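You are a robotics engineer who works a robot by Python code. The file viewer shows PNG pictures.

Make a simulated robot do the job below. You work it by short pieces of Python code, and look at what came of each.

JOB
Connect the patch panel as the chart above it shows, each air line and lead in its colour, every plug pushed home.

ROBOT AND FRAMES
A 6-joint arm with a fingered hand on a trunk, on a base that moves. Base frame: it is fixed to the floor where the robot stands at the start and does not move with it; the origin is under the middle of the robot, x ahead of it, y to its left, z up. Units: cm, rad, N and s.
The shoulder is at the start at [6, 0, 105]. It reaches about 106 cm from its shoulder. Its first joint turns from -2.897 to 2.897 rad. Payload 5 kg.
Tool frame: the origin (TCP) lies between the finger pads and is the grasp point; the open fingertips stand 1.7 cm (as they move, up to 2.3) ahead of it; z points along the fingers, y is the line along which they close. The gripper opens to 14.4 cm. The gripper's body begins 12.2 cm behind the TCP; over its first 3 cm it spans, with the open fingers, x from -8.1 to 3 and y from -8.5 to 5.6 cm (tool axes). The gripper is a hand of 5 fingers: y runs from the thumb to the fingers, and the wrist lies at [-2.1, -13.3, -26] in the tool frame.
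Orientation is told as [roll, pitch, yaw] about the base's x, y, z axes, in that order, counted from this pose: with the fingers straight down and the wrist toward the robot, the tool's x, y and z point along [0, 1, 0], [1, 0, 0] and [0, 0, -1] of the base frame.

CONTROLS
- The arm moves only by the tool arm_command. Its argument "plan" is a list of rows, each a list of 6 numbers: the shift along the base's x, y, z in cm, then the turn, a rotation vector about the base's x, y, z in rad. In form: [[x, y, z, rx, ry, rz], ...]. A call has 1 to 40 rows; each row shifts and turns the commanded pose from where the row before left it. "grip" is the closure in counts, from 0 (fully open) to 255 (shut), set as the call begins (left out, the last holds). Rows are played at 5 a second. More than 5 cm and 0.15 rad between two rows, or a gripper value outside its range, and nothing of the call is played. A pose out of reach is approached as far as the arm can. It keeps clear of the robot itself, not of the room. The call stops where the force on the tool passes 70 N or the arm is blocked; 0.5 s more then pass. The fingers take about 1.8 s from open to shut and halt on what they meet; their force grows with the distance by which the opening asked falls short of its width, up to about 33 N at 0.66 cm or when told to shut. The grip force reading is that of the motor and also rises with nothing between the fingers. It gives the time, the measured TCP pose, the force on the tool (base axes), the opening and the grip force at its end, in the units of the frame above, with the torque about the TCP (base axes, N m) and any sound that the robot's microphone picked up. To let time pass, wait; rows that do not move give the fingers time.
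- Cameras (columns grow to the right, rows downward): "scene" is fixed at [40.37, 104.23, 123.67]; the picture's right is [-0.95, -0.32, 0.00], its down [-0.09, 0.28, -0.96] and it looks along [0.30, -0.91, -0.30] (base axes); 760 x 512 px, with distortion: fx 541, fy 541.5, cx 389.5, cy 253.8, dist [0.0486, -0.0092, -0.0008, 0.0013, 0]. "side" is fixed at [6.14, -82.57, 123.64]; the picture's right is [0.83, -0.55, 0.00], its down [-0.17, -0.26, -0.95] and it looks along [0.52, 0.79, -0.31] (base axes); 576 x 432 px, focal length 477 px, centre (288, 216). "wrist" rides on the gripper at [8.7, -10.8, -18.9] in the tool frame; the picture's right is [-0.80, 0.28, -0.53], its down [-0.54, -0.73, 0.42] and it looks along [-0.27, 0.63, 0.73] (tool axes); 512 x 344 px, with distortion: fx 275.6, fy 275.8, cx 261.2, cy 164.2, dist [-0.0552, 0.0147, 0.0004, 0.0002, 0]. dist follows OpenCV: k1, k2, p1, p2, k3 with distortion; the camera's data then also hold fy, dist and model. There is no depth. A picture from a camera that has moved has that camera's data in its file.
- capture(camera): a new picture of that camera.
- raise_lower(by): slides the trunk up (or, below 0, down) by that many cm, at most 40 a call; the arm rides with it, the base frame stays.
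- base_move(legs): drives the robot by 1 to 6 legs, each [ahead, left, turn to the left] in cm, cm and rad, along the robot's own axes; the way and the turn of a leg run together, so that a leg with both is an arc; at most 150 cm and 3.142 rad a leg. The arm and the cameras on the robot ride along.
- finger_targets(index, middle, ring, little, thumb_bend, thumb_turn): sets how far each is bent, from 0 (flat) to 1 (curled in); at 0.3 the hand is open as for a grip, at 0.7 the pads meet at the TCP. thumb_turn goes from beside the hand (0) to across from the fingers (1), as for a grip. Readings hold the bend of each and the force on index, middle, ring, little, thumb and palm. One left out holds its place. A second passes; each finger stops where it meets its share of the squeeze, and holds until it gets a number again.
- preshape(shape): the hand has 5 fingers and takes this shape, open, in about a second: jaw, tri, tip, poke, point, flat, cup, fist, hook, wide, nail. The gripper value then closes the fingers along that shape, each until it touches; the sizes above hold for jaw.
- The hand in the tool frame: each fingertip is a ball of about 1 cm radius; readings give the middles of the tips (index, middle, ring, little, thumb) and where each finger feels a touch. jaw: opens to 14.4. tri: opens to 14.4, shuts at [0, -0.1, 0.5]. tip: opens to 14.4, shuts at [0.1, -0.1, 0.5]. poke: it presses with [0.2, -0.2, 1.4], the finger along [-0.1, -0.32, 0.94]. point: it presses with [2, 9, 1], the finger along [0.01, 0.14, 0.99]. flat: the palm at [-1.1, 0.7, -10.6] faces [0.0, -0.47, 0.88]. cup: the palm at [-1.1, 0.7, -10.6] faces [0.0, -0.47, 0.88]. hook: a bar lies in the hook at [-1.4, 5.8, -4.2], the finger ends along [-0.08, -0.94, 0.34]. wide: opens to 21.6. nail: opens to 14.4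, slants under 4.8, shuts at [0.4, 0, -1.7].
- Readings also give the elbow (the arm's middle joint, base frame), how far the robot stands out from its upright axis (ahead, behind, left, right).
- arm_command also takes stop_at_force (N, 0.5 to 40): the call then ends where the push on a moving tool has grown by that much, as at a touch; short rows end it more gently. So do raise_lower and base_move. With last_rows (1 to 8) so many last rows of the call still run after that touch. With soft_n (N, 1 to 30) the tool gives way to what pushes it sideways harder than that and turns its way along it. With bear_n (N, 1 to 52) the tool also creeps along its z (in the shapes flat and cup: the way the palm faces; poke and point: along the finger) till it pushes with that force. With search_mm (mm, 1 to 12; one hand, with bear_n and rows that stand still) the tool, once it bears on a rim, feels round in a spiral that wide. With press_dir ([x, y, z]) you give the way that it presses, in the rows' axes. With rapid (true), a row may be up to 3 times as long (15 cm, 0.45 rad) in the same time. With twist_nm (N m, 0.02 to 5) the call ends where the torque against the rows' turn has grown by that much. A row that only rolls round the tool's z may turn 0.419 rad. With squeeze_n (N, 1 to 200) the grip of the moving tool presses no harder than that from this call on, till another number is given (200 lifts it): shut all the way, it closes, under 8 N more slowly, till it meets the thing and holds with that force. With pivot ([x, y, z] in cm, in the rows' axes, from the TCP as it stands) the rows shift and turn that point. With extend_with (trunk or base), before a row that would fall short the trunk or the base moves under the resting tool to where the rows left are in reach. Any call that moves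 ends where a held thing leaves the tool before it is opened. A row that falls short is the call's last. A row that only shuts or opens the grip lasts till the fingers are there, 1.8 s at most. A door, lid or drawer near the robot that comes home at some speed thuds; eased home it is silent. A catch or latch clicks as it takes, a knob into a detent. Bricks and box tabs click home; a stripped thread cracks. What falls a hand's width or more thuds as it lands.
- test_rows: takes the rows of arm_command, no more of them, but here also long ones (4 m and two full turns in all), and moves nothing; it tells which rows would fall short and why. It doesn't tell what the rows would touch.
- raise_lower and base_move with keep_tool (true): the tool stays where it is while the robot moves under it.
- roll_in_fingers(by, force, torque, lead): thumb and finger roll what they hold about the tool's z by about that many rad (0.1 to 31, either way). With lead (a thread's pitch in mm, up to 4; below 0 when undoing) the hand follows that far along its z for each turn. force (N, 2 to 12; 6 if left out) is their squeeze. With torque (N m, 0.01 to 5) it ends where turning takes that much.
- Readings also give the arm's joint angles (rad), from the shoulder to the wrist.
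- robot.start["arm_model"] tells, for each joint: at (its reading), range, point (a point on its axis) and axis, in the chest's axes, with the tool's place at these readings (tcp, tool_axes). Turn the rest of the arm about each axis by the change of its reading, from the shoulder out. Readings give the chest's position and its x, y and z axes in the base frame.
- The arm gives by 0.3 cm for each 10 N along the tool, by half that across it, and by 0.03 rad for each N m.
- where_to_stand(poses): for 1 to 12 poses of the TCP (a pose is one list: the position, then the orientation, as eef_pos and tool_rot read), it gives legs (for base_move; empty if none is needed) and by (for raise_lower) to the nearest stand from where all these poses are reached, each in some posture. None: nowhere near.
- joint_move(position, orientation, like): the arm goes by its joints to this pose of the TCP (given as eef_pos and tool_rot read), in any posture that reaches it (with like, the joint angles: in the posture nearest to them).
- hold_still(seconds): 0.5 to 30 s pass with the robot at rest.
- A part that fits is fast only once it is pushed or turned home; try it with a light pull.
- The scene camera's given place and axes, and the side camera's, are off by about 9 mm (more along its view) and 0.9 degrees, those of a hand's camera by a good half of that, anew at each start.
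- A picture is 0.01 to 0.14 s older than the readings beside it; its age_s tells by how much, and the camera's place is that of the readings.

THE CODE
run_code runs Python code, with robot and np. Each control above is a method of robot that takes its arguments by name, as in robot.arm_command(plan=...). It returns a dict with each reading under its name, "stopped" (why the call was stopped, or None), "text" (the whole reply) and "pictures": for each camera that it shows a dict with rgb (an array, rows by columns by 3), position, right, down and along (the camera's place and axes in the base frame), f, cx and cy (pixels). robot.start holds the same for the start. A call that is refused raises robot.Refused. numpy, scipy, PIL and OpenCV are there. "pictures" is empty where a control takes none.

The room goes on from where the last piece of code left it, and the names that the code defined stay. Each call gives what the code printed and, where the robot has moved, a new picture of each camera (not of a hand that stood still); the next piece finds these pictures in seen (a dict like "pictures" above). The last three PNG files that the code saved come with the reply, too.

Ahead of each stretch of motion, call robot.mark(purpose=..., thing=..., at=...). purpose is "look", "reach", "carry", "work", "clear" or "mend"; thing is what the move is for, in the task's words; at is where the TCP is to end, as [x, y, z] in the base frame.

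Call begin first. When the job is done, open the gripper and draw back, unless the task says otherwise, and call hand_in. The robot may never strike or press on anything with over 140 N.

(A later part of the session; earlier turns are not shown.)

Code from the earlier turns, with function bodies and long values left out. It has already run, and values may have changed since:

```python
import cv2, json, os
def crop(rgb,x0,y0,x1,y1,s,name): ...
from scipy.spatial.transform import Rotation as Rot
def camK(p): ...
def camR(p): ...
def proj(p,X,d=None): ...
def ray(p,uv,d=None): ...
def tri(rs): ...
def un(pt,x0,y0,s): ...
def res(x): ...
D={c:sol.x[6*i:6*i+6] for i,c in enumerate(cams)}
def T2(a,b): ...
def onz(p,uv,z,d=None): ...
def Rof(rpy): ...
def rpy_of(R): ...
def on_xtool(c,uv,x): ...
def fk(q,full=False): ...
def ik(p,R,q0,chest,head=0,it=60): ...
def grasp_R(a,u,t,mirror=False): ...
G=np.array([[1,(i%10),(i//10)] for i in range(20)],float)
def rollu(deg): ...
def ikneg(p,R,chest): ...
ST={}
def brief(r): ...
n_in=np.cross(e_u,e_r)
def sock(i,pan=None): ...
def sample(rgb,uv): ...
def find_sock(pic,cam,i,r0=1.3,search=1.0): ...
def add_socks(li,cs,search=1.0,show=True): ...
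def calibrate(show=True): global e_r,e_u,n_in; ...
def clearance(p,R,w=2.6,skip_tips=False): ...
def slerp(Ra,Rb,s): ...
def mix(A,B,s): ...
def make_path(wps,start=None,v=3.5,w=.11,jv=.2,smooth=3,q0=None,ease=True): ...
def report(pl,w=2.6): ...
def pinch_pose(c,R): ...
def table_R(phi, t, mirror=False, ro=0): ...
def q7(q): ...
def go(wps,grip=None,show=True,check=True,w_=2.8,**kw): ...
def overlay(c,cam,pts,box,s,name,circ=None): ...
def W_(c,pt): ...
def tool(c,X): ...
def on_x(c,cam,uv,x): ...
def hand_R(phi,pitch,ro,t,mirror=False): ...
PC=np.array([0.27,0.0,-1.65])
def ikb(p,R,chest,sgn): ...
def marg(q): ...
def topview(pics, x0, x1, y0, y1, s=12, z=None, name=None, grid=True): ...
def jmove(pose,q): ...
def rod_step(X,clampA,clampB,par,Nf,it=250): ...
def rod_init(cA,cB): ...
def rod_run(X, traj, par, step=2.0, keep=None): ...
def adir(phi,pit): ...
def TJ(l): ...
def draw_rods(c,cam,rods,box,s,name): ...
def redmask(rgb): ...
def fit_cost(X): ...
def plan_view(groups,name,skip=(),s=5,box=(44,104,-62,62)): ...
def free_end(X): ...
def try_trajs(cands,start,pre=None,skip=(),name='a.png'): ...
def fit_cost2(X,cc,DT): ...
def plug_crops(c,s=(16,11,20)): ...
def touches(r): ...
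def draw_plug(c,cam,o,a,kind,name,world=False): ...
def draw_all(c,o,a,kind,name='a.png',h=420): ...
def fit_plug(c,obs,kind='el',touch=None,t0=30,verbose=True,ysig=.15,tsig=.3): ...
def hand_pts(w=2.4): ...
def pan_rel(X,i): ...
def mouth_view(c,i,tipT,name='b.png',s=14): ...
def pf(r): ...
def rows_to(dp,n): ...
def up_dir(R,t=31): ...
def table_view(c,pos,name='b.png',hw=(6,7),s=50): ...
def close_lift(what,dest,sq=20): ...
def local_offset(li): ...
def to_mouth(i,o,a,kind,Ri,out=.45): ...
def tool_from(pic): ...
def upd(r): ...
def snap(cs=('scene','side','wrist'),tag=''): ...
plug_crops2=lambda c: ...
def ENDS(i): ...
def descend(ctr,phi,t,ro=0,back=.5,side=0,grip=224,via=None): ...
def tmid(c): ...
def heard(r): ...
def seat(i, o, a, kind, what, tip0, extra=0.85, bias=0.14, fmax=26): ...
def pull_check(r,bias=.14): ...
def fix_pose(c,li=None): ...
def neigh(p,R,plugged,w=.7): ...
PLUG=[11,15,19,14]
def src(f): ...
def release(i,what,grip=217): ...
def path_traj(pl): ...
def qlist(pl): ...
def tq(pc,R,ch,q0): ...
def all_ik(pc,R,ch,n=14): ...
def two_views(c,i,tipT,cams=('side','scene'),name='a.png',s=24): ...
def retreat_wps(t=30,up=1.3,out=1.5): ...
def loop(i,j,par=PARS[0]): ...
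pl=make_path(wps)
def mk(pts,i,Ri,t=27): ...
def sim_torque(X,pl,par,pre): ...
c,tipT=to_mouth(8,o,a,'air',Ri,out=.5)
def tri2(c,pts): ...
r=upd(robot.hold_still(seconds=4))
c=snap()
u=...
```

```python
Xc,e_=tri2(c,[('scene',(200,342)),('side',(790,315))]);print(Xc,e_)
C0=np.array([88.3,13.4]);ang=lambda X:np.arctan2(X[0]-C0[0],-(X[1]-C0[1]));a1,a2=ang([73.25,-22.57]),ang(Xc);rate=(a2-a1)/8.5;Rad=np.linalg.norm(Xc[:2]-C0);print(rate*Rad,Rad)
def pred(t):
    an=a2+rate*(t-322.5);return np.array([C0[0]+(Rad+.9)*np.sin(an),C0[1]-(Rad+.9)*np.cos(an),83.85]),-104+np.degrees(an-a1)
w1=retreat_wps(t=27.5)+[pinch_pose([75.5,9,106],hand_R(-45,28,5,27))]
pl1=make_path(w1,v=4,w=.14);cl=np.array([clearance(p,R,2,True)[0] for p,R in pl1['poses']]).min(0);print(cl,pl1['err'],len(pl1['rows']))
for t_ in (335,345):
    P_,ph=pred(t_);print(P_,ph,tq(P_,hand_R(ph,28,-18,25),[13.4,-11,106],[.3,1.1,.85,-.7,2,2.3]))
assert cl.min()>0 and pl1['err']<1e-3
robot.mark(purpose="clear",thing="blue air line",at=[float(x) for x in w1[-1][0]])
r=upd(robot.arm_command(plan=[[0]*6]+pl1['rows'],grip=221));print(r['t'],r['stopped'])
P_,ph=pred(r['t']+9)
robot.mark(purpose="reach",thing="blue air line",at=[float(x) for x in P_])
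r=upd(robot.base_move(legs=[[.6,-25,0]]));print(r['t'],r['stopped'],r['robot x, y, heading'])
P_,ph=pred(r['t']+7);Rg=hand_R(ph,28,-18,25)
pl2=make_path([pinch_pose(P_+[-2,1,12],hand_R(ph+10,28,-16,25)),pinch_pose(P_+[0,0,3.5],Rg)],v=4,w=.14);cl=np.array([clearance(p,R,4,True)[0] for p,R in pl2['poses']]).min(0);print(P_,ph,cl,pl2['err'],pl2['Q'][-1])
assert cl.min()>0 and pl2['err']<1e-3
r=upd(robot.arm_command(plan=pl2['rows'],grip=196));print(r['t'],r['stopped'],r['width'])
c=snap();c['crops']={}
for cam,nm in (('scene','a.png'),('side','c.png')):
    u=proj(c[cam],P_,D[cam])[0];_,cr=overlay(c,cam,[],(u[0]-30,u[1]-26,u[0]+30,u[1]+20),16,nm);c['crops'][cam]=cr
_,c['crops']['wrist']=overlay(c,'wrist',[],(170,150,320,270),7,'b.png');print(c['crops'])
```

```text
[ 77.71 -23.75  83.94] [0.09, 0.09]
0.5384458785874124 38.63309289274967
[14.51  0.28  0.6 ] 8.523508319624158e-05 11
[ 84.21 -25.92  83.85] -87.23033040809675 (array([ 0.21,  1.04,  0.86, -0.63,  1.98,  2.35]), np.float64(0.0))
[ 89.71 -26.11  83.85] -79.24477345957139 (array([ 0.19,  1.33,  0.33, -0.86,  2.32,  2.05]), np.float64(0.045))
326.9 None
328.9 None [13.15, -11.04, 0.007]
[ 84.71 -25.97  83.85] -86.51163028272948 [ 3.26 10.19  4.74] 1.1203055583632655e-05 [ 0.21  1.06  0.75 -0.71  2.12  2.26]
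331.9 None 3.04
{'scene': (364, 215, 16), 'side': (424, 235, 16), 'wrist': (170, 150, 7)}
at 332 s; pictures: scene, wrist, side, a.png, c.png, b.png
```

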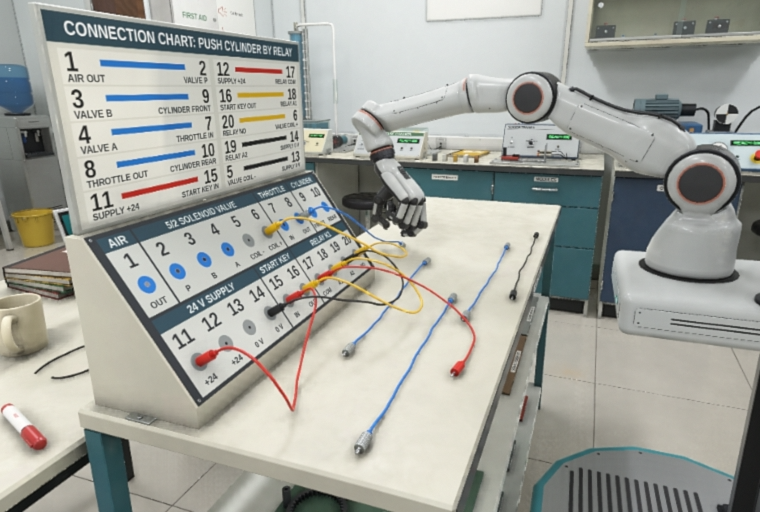

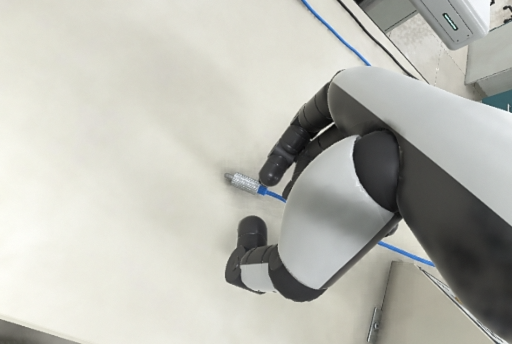

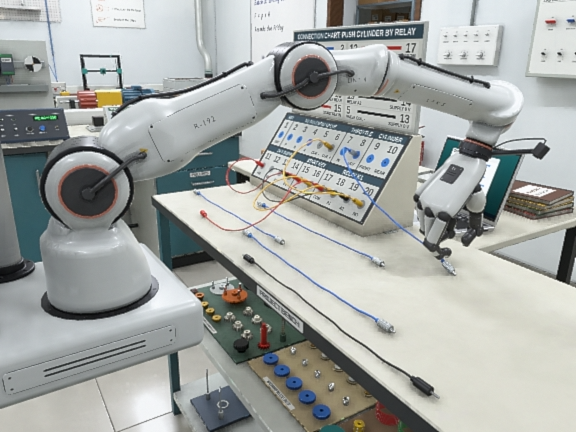

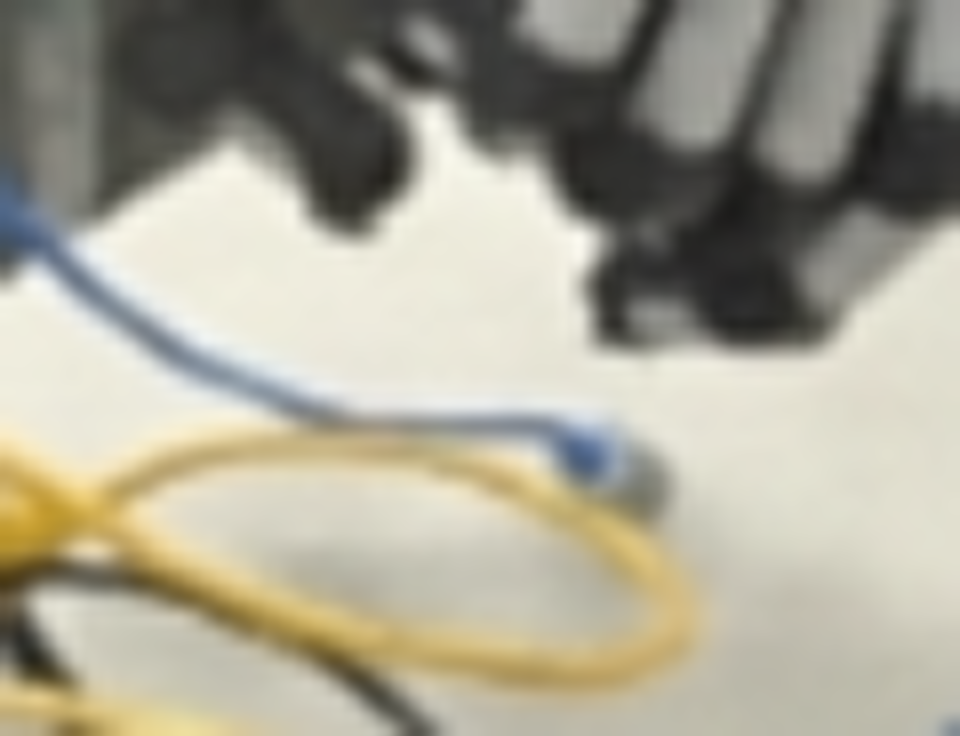

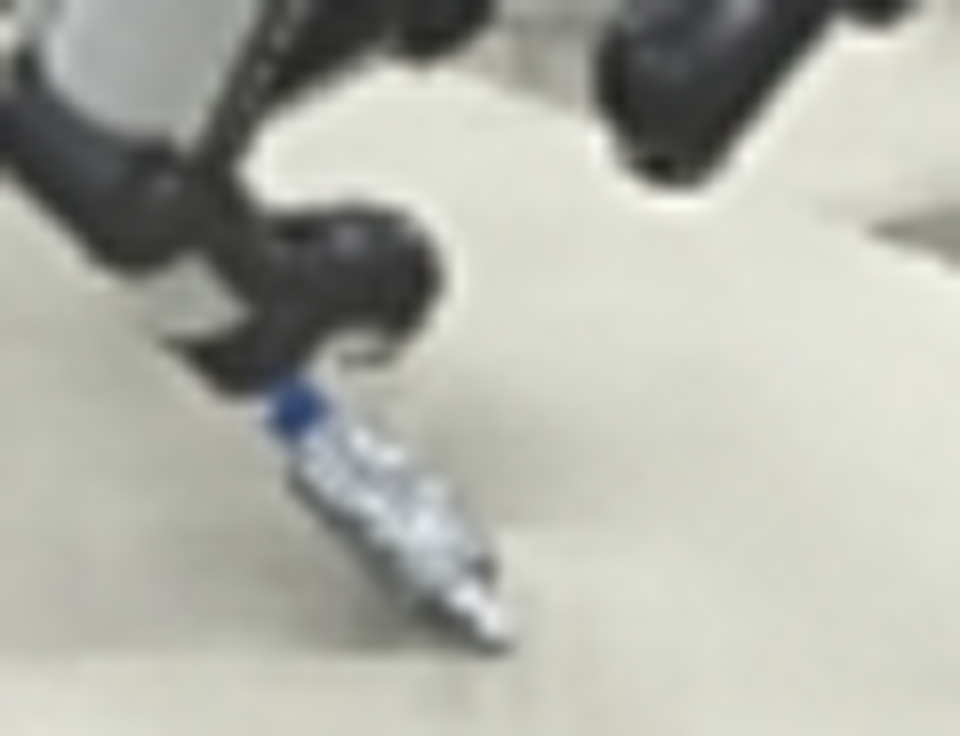

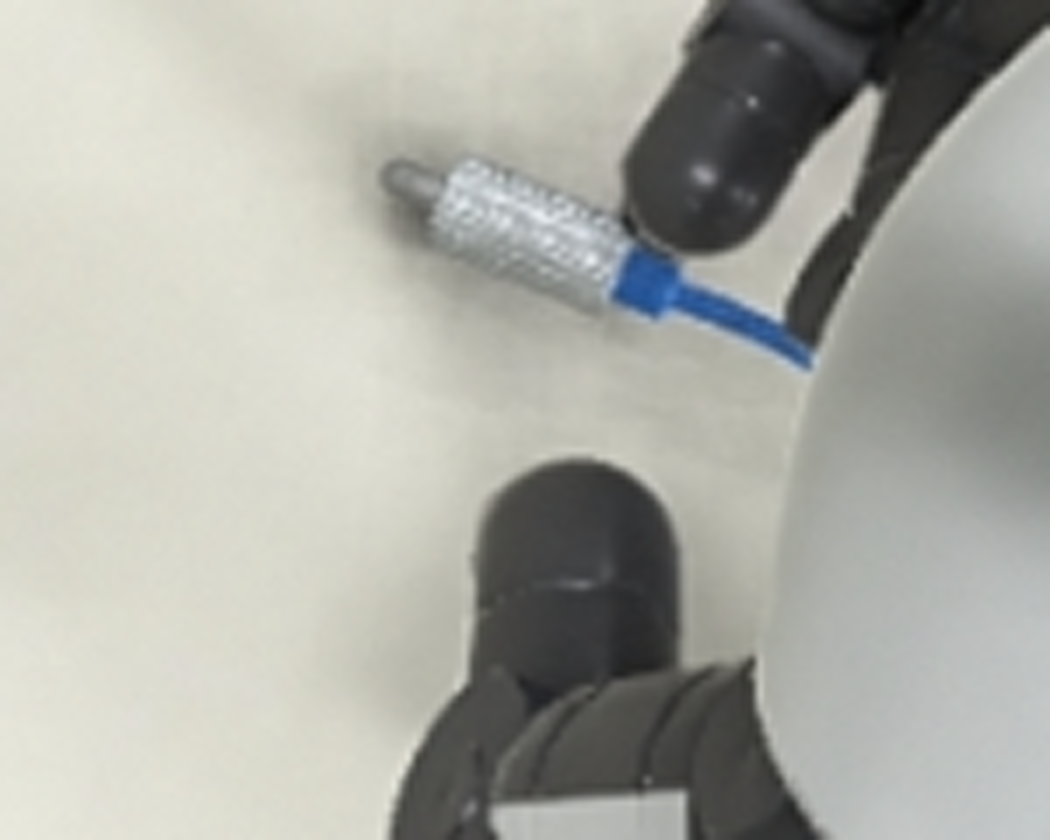

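```python
Xc,e1=tri2(c,[('scene',(585,455)),('side',(295,410)),('wrist',(645,283))]);Xt,e2=tri2(c,[('side',(503,642)),('wrist',(383,171))])
d=Xt-Xc;print(Xc,e1,Xt,e2,np.linalg.norm(d));d/=np.linalg.norm(d);ph=np.degrees(np.arctan2(d[1],d[0]));pit=-np.degrees(np.arcsin(d[2]));print(ph,pit)
def collar(pic):
    im=pic['rgb'].astype(float);m=((im[...,2]-im[...,0]>55)&(im[...,2]>70));m[:160]=0;m[235:]=0;m[:,:215]=0;m[:,290:]=0
    M=cv2.resize(m.astype(np.uint8),None,fx=4,fy=4,interpolation=cv2.INTER_NEAREST);dt=cv2.distanceTransform(M,cv2.DIST_L2,5)
    ys,xs=np.nonzero(dt>.8*dt.max());return np.array([(xs.mean()+.5)/4-.5,(ys.mean()+.5)/4-.5]),dt.max()/4
u0,r0=collar(c['wrist']);X0_=onz(c['wrist'],u0,Xc[2],D['wrist'])[0];print('auto',X0_,r0)
assert np.linalg.norm(X0_-Xc)<.6 and 15<pit<35
rr=robot.capture(camera='wrist');pic=rr['pictures']['wrist'];T0=rr['t'];pic=dict(pic,**{k:c['wrist'][k] for k in ('position','right','down','along')})
u1,r1=collar(pic);X1_=onz(pic,u1,Xc[2],D['wrist'])[0];vel=(X1_-X0_)/max(T0-331.95,.5);print(T0,X1_,r1,vel)
assert r1>.7*r0 and np.linalg.norm(vel)<.9
if T0<333:vel=np.array([.5,-.06,0])
Xp=Xc+(X1_-X0_)+vel*2.0;ph2=ph+np.degrees((Xp[0]-Xc[0])/38.6)
Rg=hand_R(ph2,pit,-15,26);G=Xp+adir(ph2,pit)*1.15+.33*up_dir(Rg,26)
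pl=make_path([pinch_pose(G+1.6*up_dir(Rg,26),Rg),pinch_pose(G,Rg)],v=1.1,w=.05,smooth=1);print(G,ph2,pl['err'],pl['Q'][-1],clearance(*pl['end'],2.6)[0],len(pl['rows']))
assert pl['err']<1e-3 and clearance(*pl['end'],2.6)[0][0]>-.15
r=upd(robot.arm_command(plan=pl['rows'],grip=208));print(r['t'],r['force'],r['finger forces'],r['stopped'])
r=upd(robot.arm_command(plan=[[0]*6]*3,grip=255,squeeze_n=8));print(r['t'],'shut',r['width'],r['finger forces'],r.get('touch'))
c=snap();plug_crops(c)
```

```text
[ 82.64 -24.58  83.94] [0.04, 0.17, 0.15] [ 82.58 -28.1   82.2 ] [0.1, 0.1] 3.931155140913846
-90.92010087493928 26.225339598848567
auto [ 82.69 -24.63  83.94] 3.7953496
Traceback (most recent call last):
  File "code142", line 9, in <module>
    rr=robot.capture(camera='wrist');pic=rr['pictures']['wrist'];T0=rr['t'];pic=dict(pic,**{k:c['wrist'][k] for k in ('position','right','down','along')})
                                                                    ~~^^^^^
KeyError: 't'
at 334 s; pictures: none, as the robot has not moved
```

```python
def col_now(rr):
    pic=dict(rr['pictures']['wrist'],**{k:c['wrist'][k] for k in ('position','right','down','along')});u1,r1=collar(pic);return onz(pic,u1,Xc[2],D['wrist'])[0],r1
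Xa,ra=col_now(rr);X1_,r1=col_now(robot.capture(camera='wrist'));print(X0_,Xa,X1_,ra,r1)
assert r1>.7*r0 and np.linalg.norm(X1_-X0_)<3
vel=(X1_-X0_)/4.0
if np.linalg.norm(vel)>.3:vel*=.5/np.linalg.norm(vel)
Xp=Xc+(X1_-X0_)+vel*1.9;ph2=ph+np.degrees((Xp[0]-Xc[0])/38.6)
Rg=hand_R(ph2,pit,-17,26);G=Xp+adir(ph2,pit)*1.15+.36*up_dir(Rg,26)
pl=make_path([pinch_pose(G+1.6*up_dir(Rg,26),Rg),pinch_pose(G,Rg)],v=1.1,w=.05,smooth=1);print(G,ph2,pl['err'],pl['Q'][-1],clearance(*pl['end'],2.4)[0],len(pl['rows']))
assert pl['err']<1e-3 and clearance(*pl['end'],2.4)[0][0]>-.2
r=upd(robot.arm_command(plan=pl['rows'],grip=208));print(r['t'],r['force'],r['finger forces'],r['stopped'])
r=upd(robot.arm_command(plan=[[0]*6]*3,grip=255,squeeze_n=8));print(r['t'],'shut',r['width'],r['finger forces'],r.get('touch'))
c=snap();plug_crops(c)
```

```text
[ 82.69 -24.63  83.94] [ 83.66 -24.71  83.94] [ 84.57 -24.68  83.94] 3.7953496 4.0492244
[ 85.43 -25.85  83.74] -86.72268714073574 6.25627330959631e-05 [ 0.19  1.13  0.7  -0.73  2.09  2.31] [-0.08 15.73 15.73] 5
337.8 [0.2, -0.2, 1.0] [1.2, 0.0, 0.1, 0.0, 0.1, 0.0] None
339.9 shut 0.01 [0.1, 0.1, 0.0, 0.1, 0.1, 0.1] None
{'scene': (364, 220, 16), 'wrist': (204, 164, 11), 'side': (438, 249, 20)}
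at 340 s; pictures: scene, wrist, side, a.png, b.png, c.png
```

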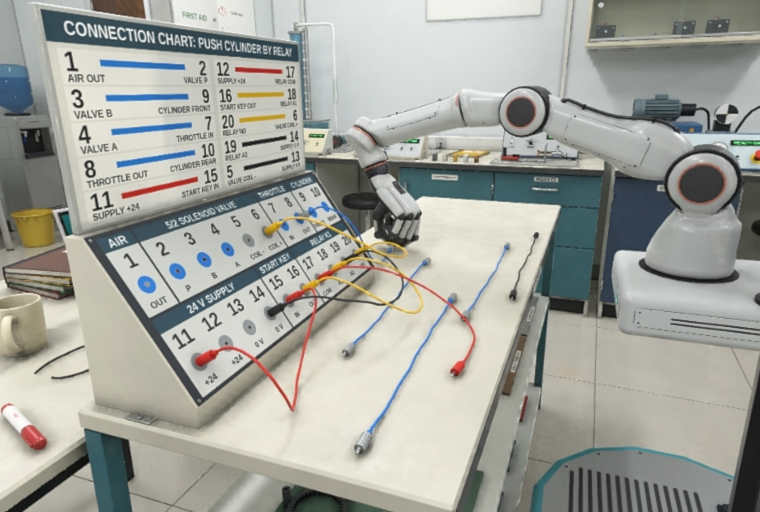

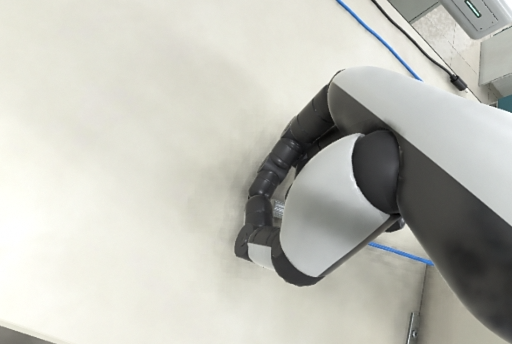

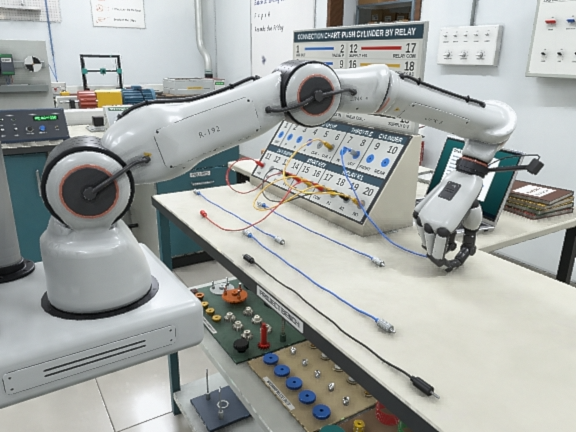

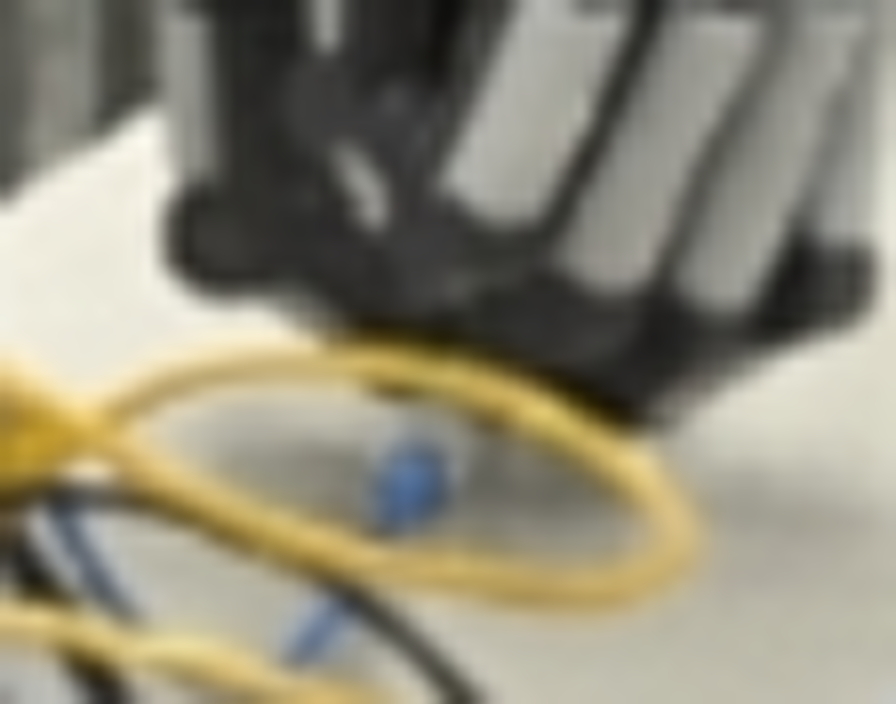

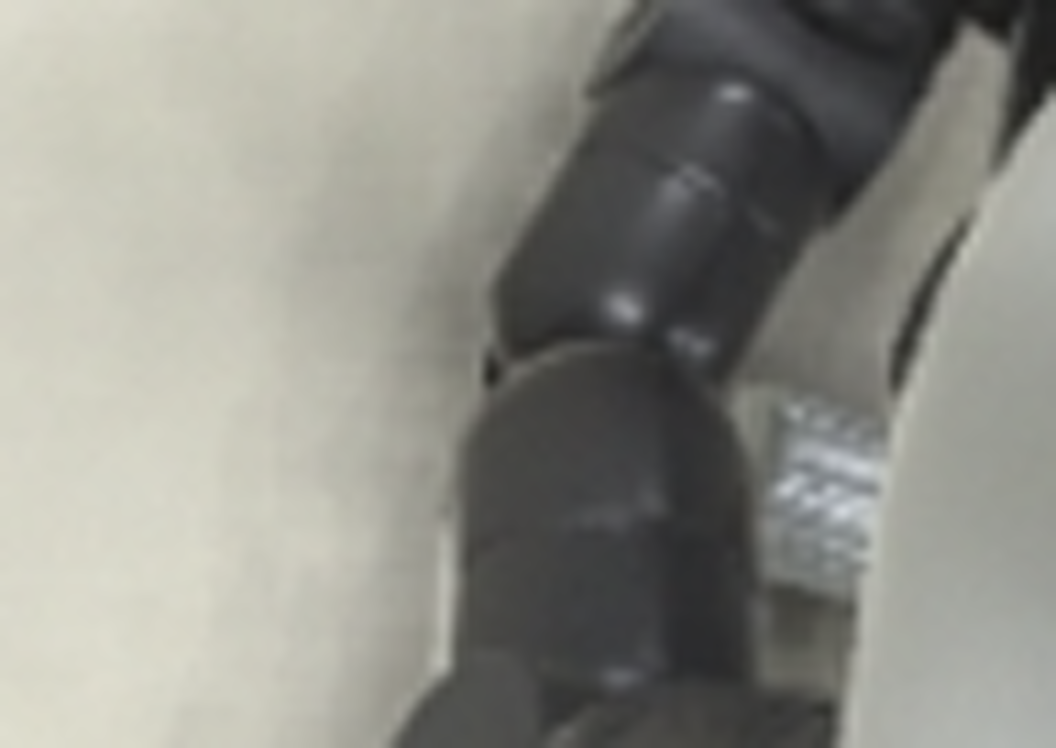

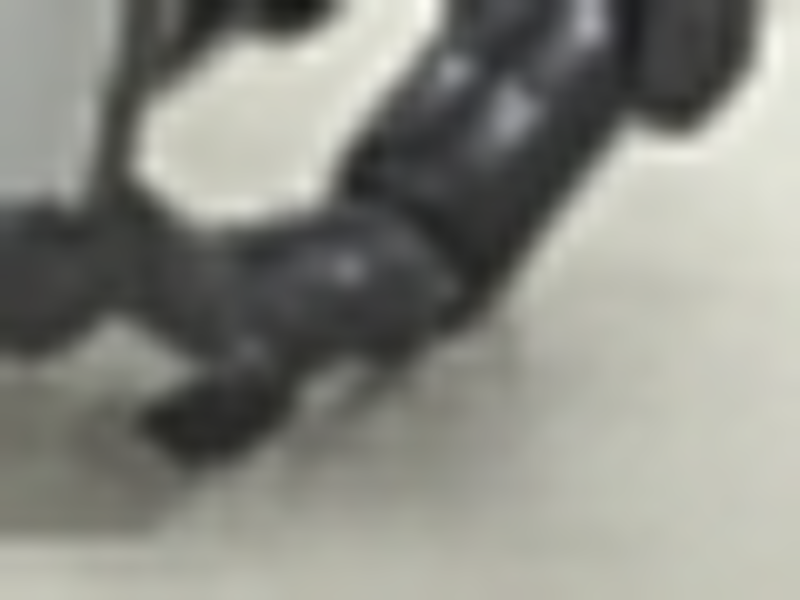

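```python
Xf=onz(c['wrist'],un((772,480),*c['crops']['wrist']),82.73,D['wrist'])[0];Xs=onz(c['scene'],un((412,485),*c['crops']['scene']),82.73,D['scene'])[0]
print(Xf,Xs,W_(ST,PC),ST['chest'])
c2=snap();table_view(c2,[85,-20],hw=(7,12),s=36)
topview([(c2['side'],'side')],70,95,-32,4,s=22,z=82.4,name='a.png')
q0=ST['q']
for dx in (0,1.5):
 for x in (85.3,83,81):
  print(dx,x,[(phi,ro,tq([x,-22,83.1],table_R(phi,27,ro=ro),ST['chest']+[dx,0,0],[.1,1.1,.7,-1.3,2.2,2.2])) for phi,ro in ((-88,-3),(-88,-7),(-97,-5))])
```

```text
[ 85.06 -24.21  82.73] [ 84.56 -21.46  82.73] [ 85.33 -25.89  83.79] [ 13.   -10.83 105.95]
0 85.3 [(-88, -3, (array([-0.03,  1.48,  0.2 , -1.68,  2.81,  1.97]), np.float64(0.033))), (-88, -7, (array([-0.03,  1.4 ,  0.34, -1.42,  2.55,  2.26]), np.float64(0.0))), (-97, -5, (array([-0.01,  1.53,  0.09, -1.6 ,  2.86,  2.1 ]), np.float64(0.095)))]
0 83 [(-88, -3, (array([-0.03,  1.31,  0.52, -1.38,  2.5 ,  2.3 ]), np.float64(0.0))), (-88, -7, (array([-0.03,  1.2 ,  0.72, -1.19,  2.25,  2.54]), np.float64(0.0))), (-97, -5, (array([-0.01,  1.46,  0.23, -1.68,  2.86,  2.04]), np.float64(0.057)))]
0 81 [(-88, -3, (array([-0.03,  1.18,  0.76, -1.23,  2.31,  2.49]), np.float64(0.0))), (-88, -7, (array([-0.03,  1.1 ,  0.89, -1.11,  2.12,  2.65]), np.float64(0.0))), (-97, -5, (array([-0.01,  1.25,  0.63, -1.25,  2.43,  2.51]), np.float64(0.0)))]
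1.5 85.3 [(-88, -3, (array([-0.03,  1.41,  0.33, -1.56,  2.69,  2.11]), np.float64(0.0))), (-88, -7, (array([-0.03,  1.25,  0.63, -1.24,  2.31,  2.48]), np.float64(0.0))), (-97, -5, (array([-0.01,  1.47,  0.21, -1.67,  2.86,  2.04]), np.float64(0.052)))]
1.5 83 [(-88, -3, (array([-0.03,  1.21,  0.71, -1.26,  2.34,  2.46]), np.float64(0.0))), (-88, -7, (array([-0.03,  1.12,  0.85, -1.12,  2.15,  2.63]), np.float64(0.0))), (-97, -5, (array([-0.01,  1.28,  0.57, -1.29,  2.49,  2.46]), np.float64(0.0)))]
1.5 81 [(-88, -3, (array([-0.03,  1.11,  0.89, -1.16,  2.21,  2.57]), np.float64(0.0))), (-88, -7, (array([-0.03,  1.04,  1.  , -1.06,  2.05,  2.71]), np.float64(0.0))), (-97, -5, (array([-0.01,  1.16,  0.79, -1.15,  2.31,  2.62]), np.float64(0.0)))]
at 340 s; pictures: b.png, a.png
```

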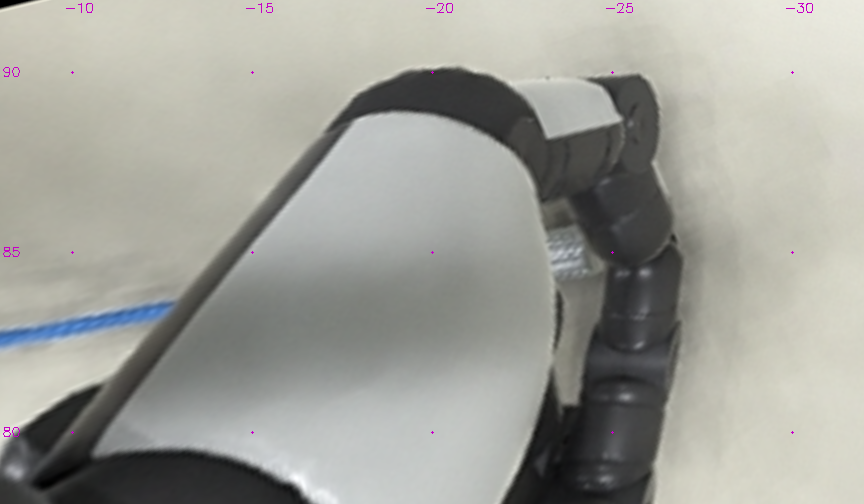

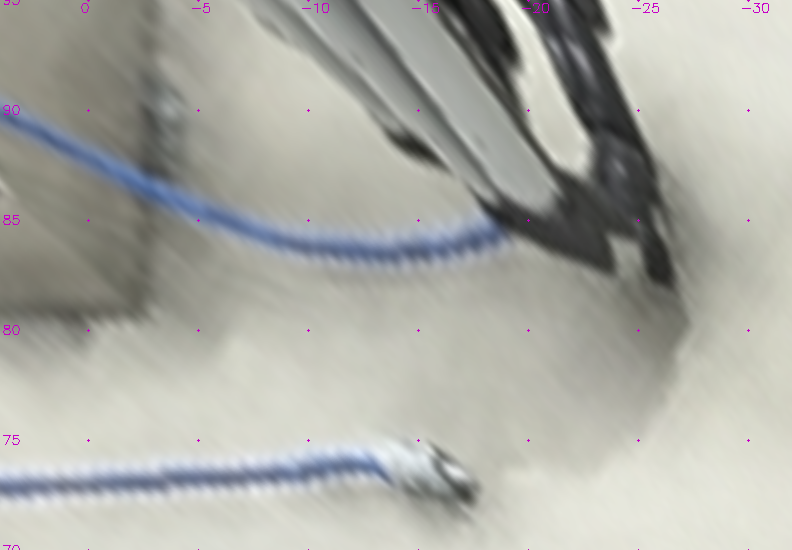

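```python
def joints_w(q,chest,head=0):
    pp,RR,A,Pp=fk(q,True);Rc=Rot.from_rotvec([0,0,head]).as_matrix();return Pp@Rc.T+chest,A@Rc.T
J,A=joints_w(ST['q'],ST['chest'],ST['head']);print(J,A,W_(ST,[-2.1,-13.3,-26]))
for t_,ro in ((27,-5),(24,-5),(24,-3),(22,-4)):
    p,R=pinch_pose([84.75,-22.35,83.15],table_R(-80,t_,ro=ro));q,e=ik(p,R,np.array([.1,1.1,.7,-1.3,2.2,2.2]),ST['chest'],ST['head'],100);print(t_,ro,q,round(e,4),clearance(p,R,2,True)[0],joints_w(q,ST['chest'])[0][-2:])
c=c2
u=proj(c['side'],J[-1],D['side'])[0];_=overlay(c,'side',list(J[-3:])+[J[-1]+5*np.array(c['side']['right']),J[-1]-5*np.array(c['side']['down'])],(u[0]-90,u[1]-60,min(575,u[0]+70),u[1]+80),6,'a.png')
u=proj(c['scene'],J[-1],D['scene'])[0];_=overlay(c,'scene',list(J[-3:])+[J[-1]-5*np.array(c['scene']['right']),J[-1]-5*np.array(c['scene']['down'])],(u[0]-60,u[1]-50,u[0]+80,u[1]+70),7,'b.png')
```

```text
[[ 18.98 -10.78  88.81]
 [ 18.98 -10.78 105.98]
 [ 51.94 -16.9  117.91]
 [ 65.41 -19.4  118.26]
 [ 91.88 -24.33 110.95]
 [ 89.31 -24.03 104.45]] [[ 0.   -0.   -1.  ]
 [ 0.18  0.98 -0.  ]
 [ 0.18  0.98 -0.  ]
 [ 0.95 -0.18 -0.26]
 [ 0.44  0.57 -0.69]
 [-0.37  0.04 -0.93]] [ 91.87 -24.5  110.82]
27 -5 [-0.04  1.23  0.65 -1.27  2.26  2.4 ] 0.0 [0.2 1.1 1.1] [[ 93.79  -7.62 104.86]
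 [ 90.51 -10.76  99.53]]
24 -5 [-0.03  1.23  0.64 -1.24  2.26  2.36] 0.0 [0.19 2.19 2.19] [[ 93.92  -8.71 105.52]
 [ 90.6  -11.59 100.07]]
24 -3 [-0.03  1.29  0.54 -1.34  2.39  2.24] 0.0001 [0.31 2.04 2.04] [[ 94.68  -8.57 105.11]
 [ 91.18 -11.49  99.79]]
22 -4 [-0.02  1.26  0.58 -1.27  2.33  2.27] 0.0 [0.25 2.85 2.85] [[ 94.4   -9.38 105.72]
 [ 90.97 -12.1  100.26]]
at 340 s; pictures: a.png, b.png
```

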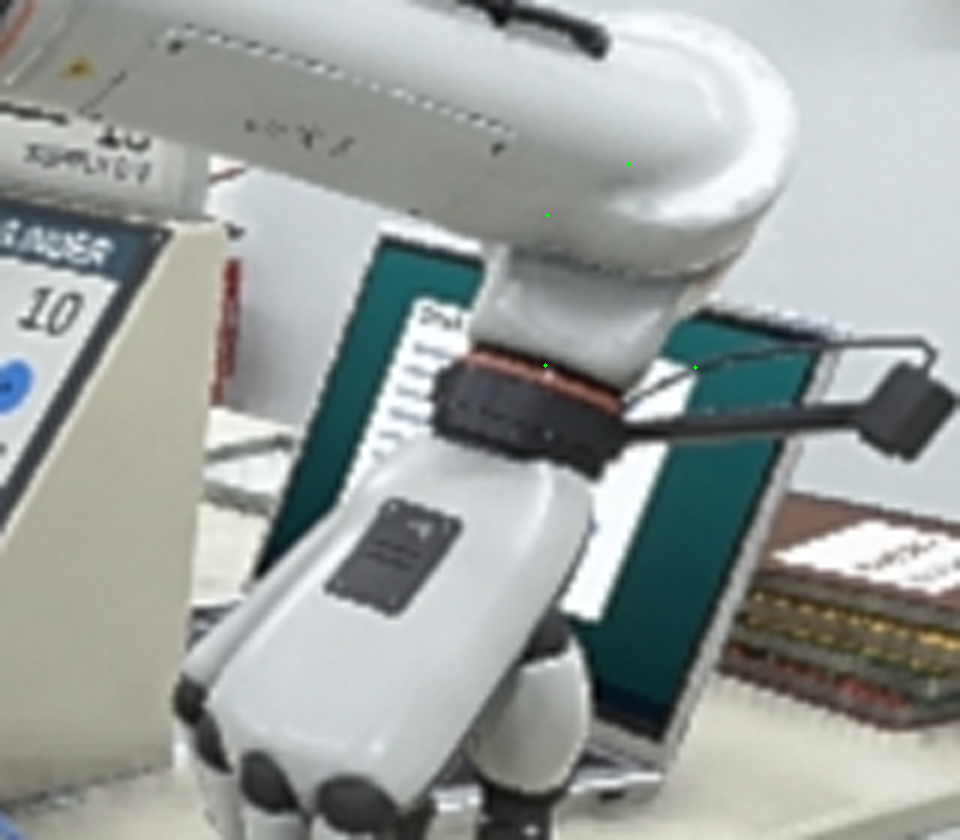

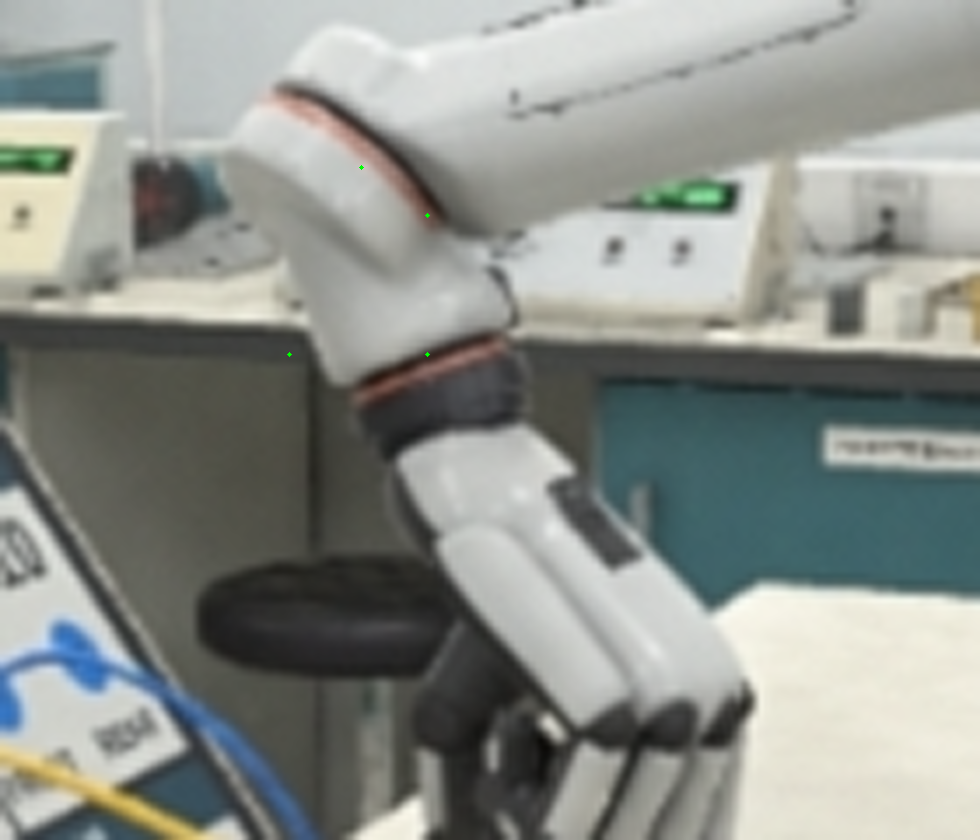

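```python
tgt=np.array([84.75,-22.45,82.72]);Rg=table_R(-81,22.5,ro=-5)
robot.mark(purpose="mend",thing="blue air line",at=[float(x) for x in pinch_pose(tgt+[0,0,.4],Rg)[0]])
pc=W_(ST,PC)
wps=[pinch_pose(pc+[-.2,.2,2.2],slerp(ST['R'],Rg,.15)),pinch_pose(tgt+[0,-.3,3.2],slerp(ST['R'],Rg,.8)),pinch_pose(tgt+[0,0,1.6],Rg)]
r=go(wps,grip=221,v=1.5,w=.08,w_=2,check=False)
c=snap();table_view(c,tgt)
J,A=joints_w(ST['q'],ST['chest'],ST['head']);print(J[-2],A[-2])
u=proj(c['side'],J[-2],D['side'])[0];_=overlay(c,'side',[J[-2]],(u[0]-70,u[1]-50,min(575,u[0]+70),u[1]+70),6,'a.png')
```

```text
rows 8 ikerr 0.0001 clear(table,panel,chart) [0.01 3.   3.  ] 
 qmin [-0.02  1.11  0.61 -1.26  2.08  2.3 ] qmax [ 0.19  1.23  0.71 -0.73  2.32  2.32] end [-0.02  1.23  0.61 -1.26  2.32  2.3 ]
test: every row is in reach
fingertips at the last pose, as now bent (base frame): [[84.3, -22.8, 84.2], [84.4, -18.8, 89.1], [84.4, -16.2, 89.3], [84.2, -14.5, 89.4], [85.8, -22.2, 84.5]]
t 341.9 p [85.02, -22.74, 82.63] rot [0.396, 0.083, -2.988] F [0.5, 0.1, -0.4] w 1.87 ff [0.0, 0.0, 0.0, 0.0, 0.1, 0.1] stop None
   > joints allow a turn about the tool's z of: [0.698, -3.142]
   miss [ 0.14  0.02 -0.13] [-0.22  0.16 -0.35] q [-0.02  1.24  0.58 -1.27  2.35  2.28]
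[ 94.39  -9.07 106.96] [ 0.27  0.26 -0.93]
at 342 s; pictures: scene, wrist, side, b.png, a.png
```

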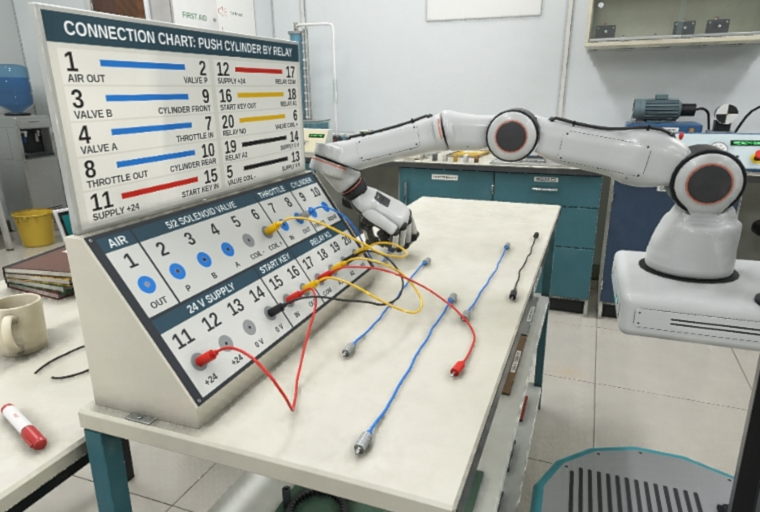

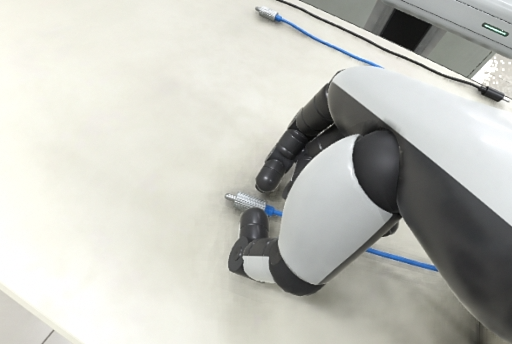

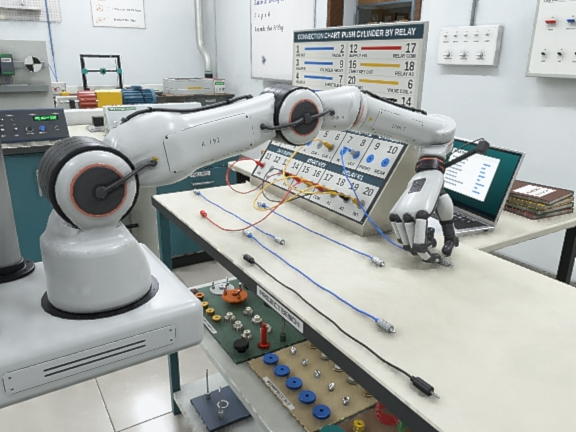

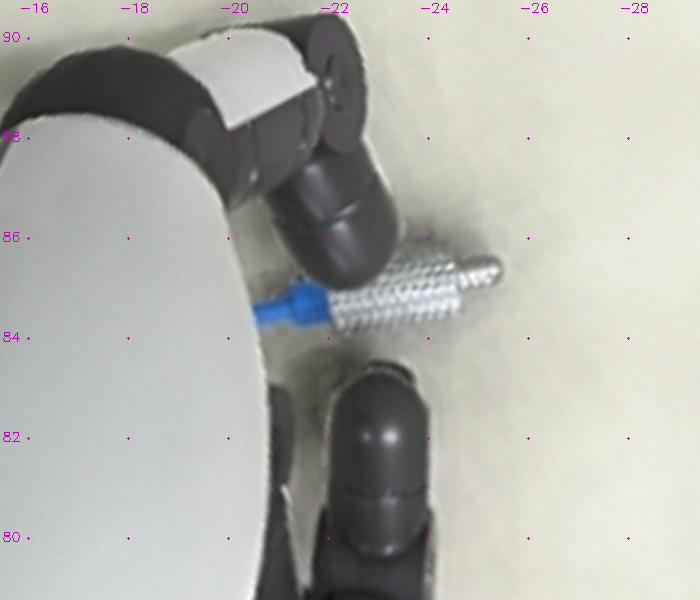

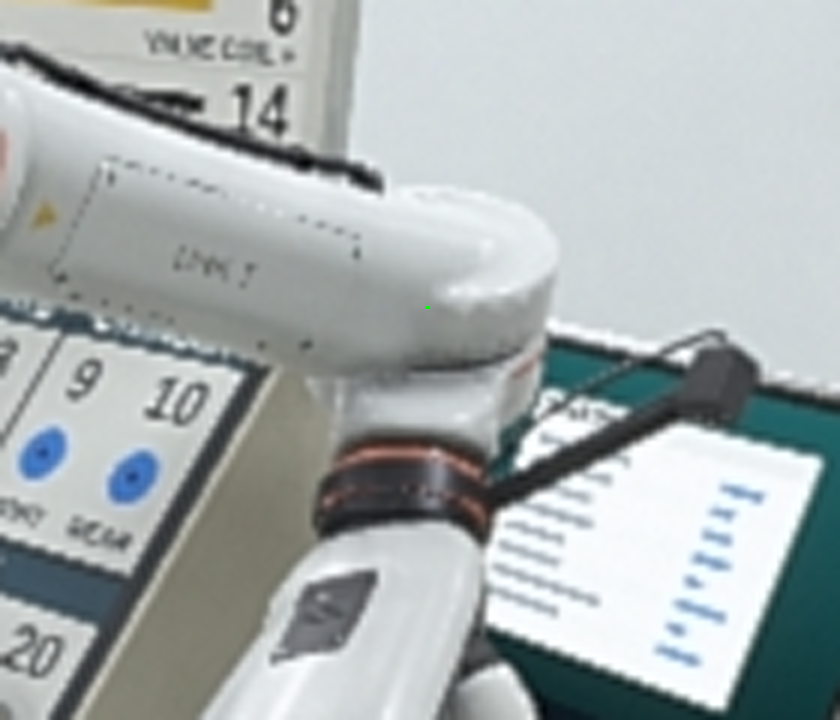

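```python
ST['p'][2]+=.08
r=descend([84.93,-23.3],-80.5,23.3,ro=-4.5,back=.55,grip=None)
z=W_(ST,PC)[2]
if z<83.4:
    ok=close_lift("blue air line",sock(10));print(ok)
c=snap();plug_crops(c)
```

```text
down [ 0.02  0.13 -0.12] [0.3, 0.5, -1.6] [0.1, 0.1, 0.1, 0.0, 0.1, 0.1] None
bear [ 84.95 -22.69  83.24] [-0.3, 0.1, 3.0] [3.5, 0.1, 0.0, 0.0, 0.0, 0.0] [[-0.46, 2.57, -0.8], None, None, None, None]
shut 0.82 [5.0, 0.1, 0.1, 0.0, 5.3, 0.0] [[0.33, 0.61, -1.46], None, None, None, [0.27, -0.6, -1.47]] [ 85.   -22.68  83.1 ]
lift 0.51 [6.7, 0.0, 0.1, 0.0, 7.0, 0.0] [[0.25, 0.63, -1.29], None, None, None, [0.34, -0.6, -1.22]] None
True
{'scene': (361, 217, 16), 'wrist': (204, 164, 11), 'side': (426, 237, 20)}
at 347 s; pictures: scene, wrist, side, a.png, b.png, c.png
```

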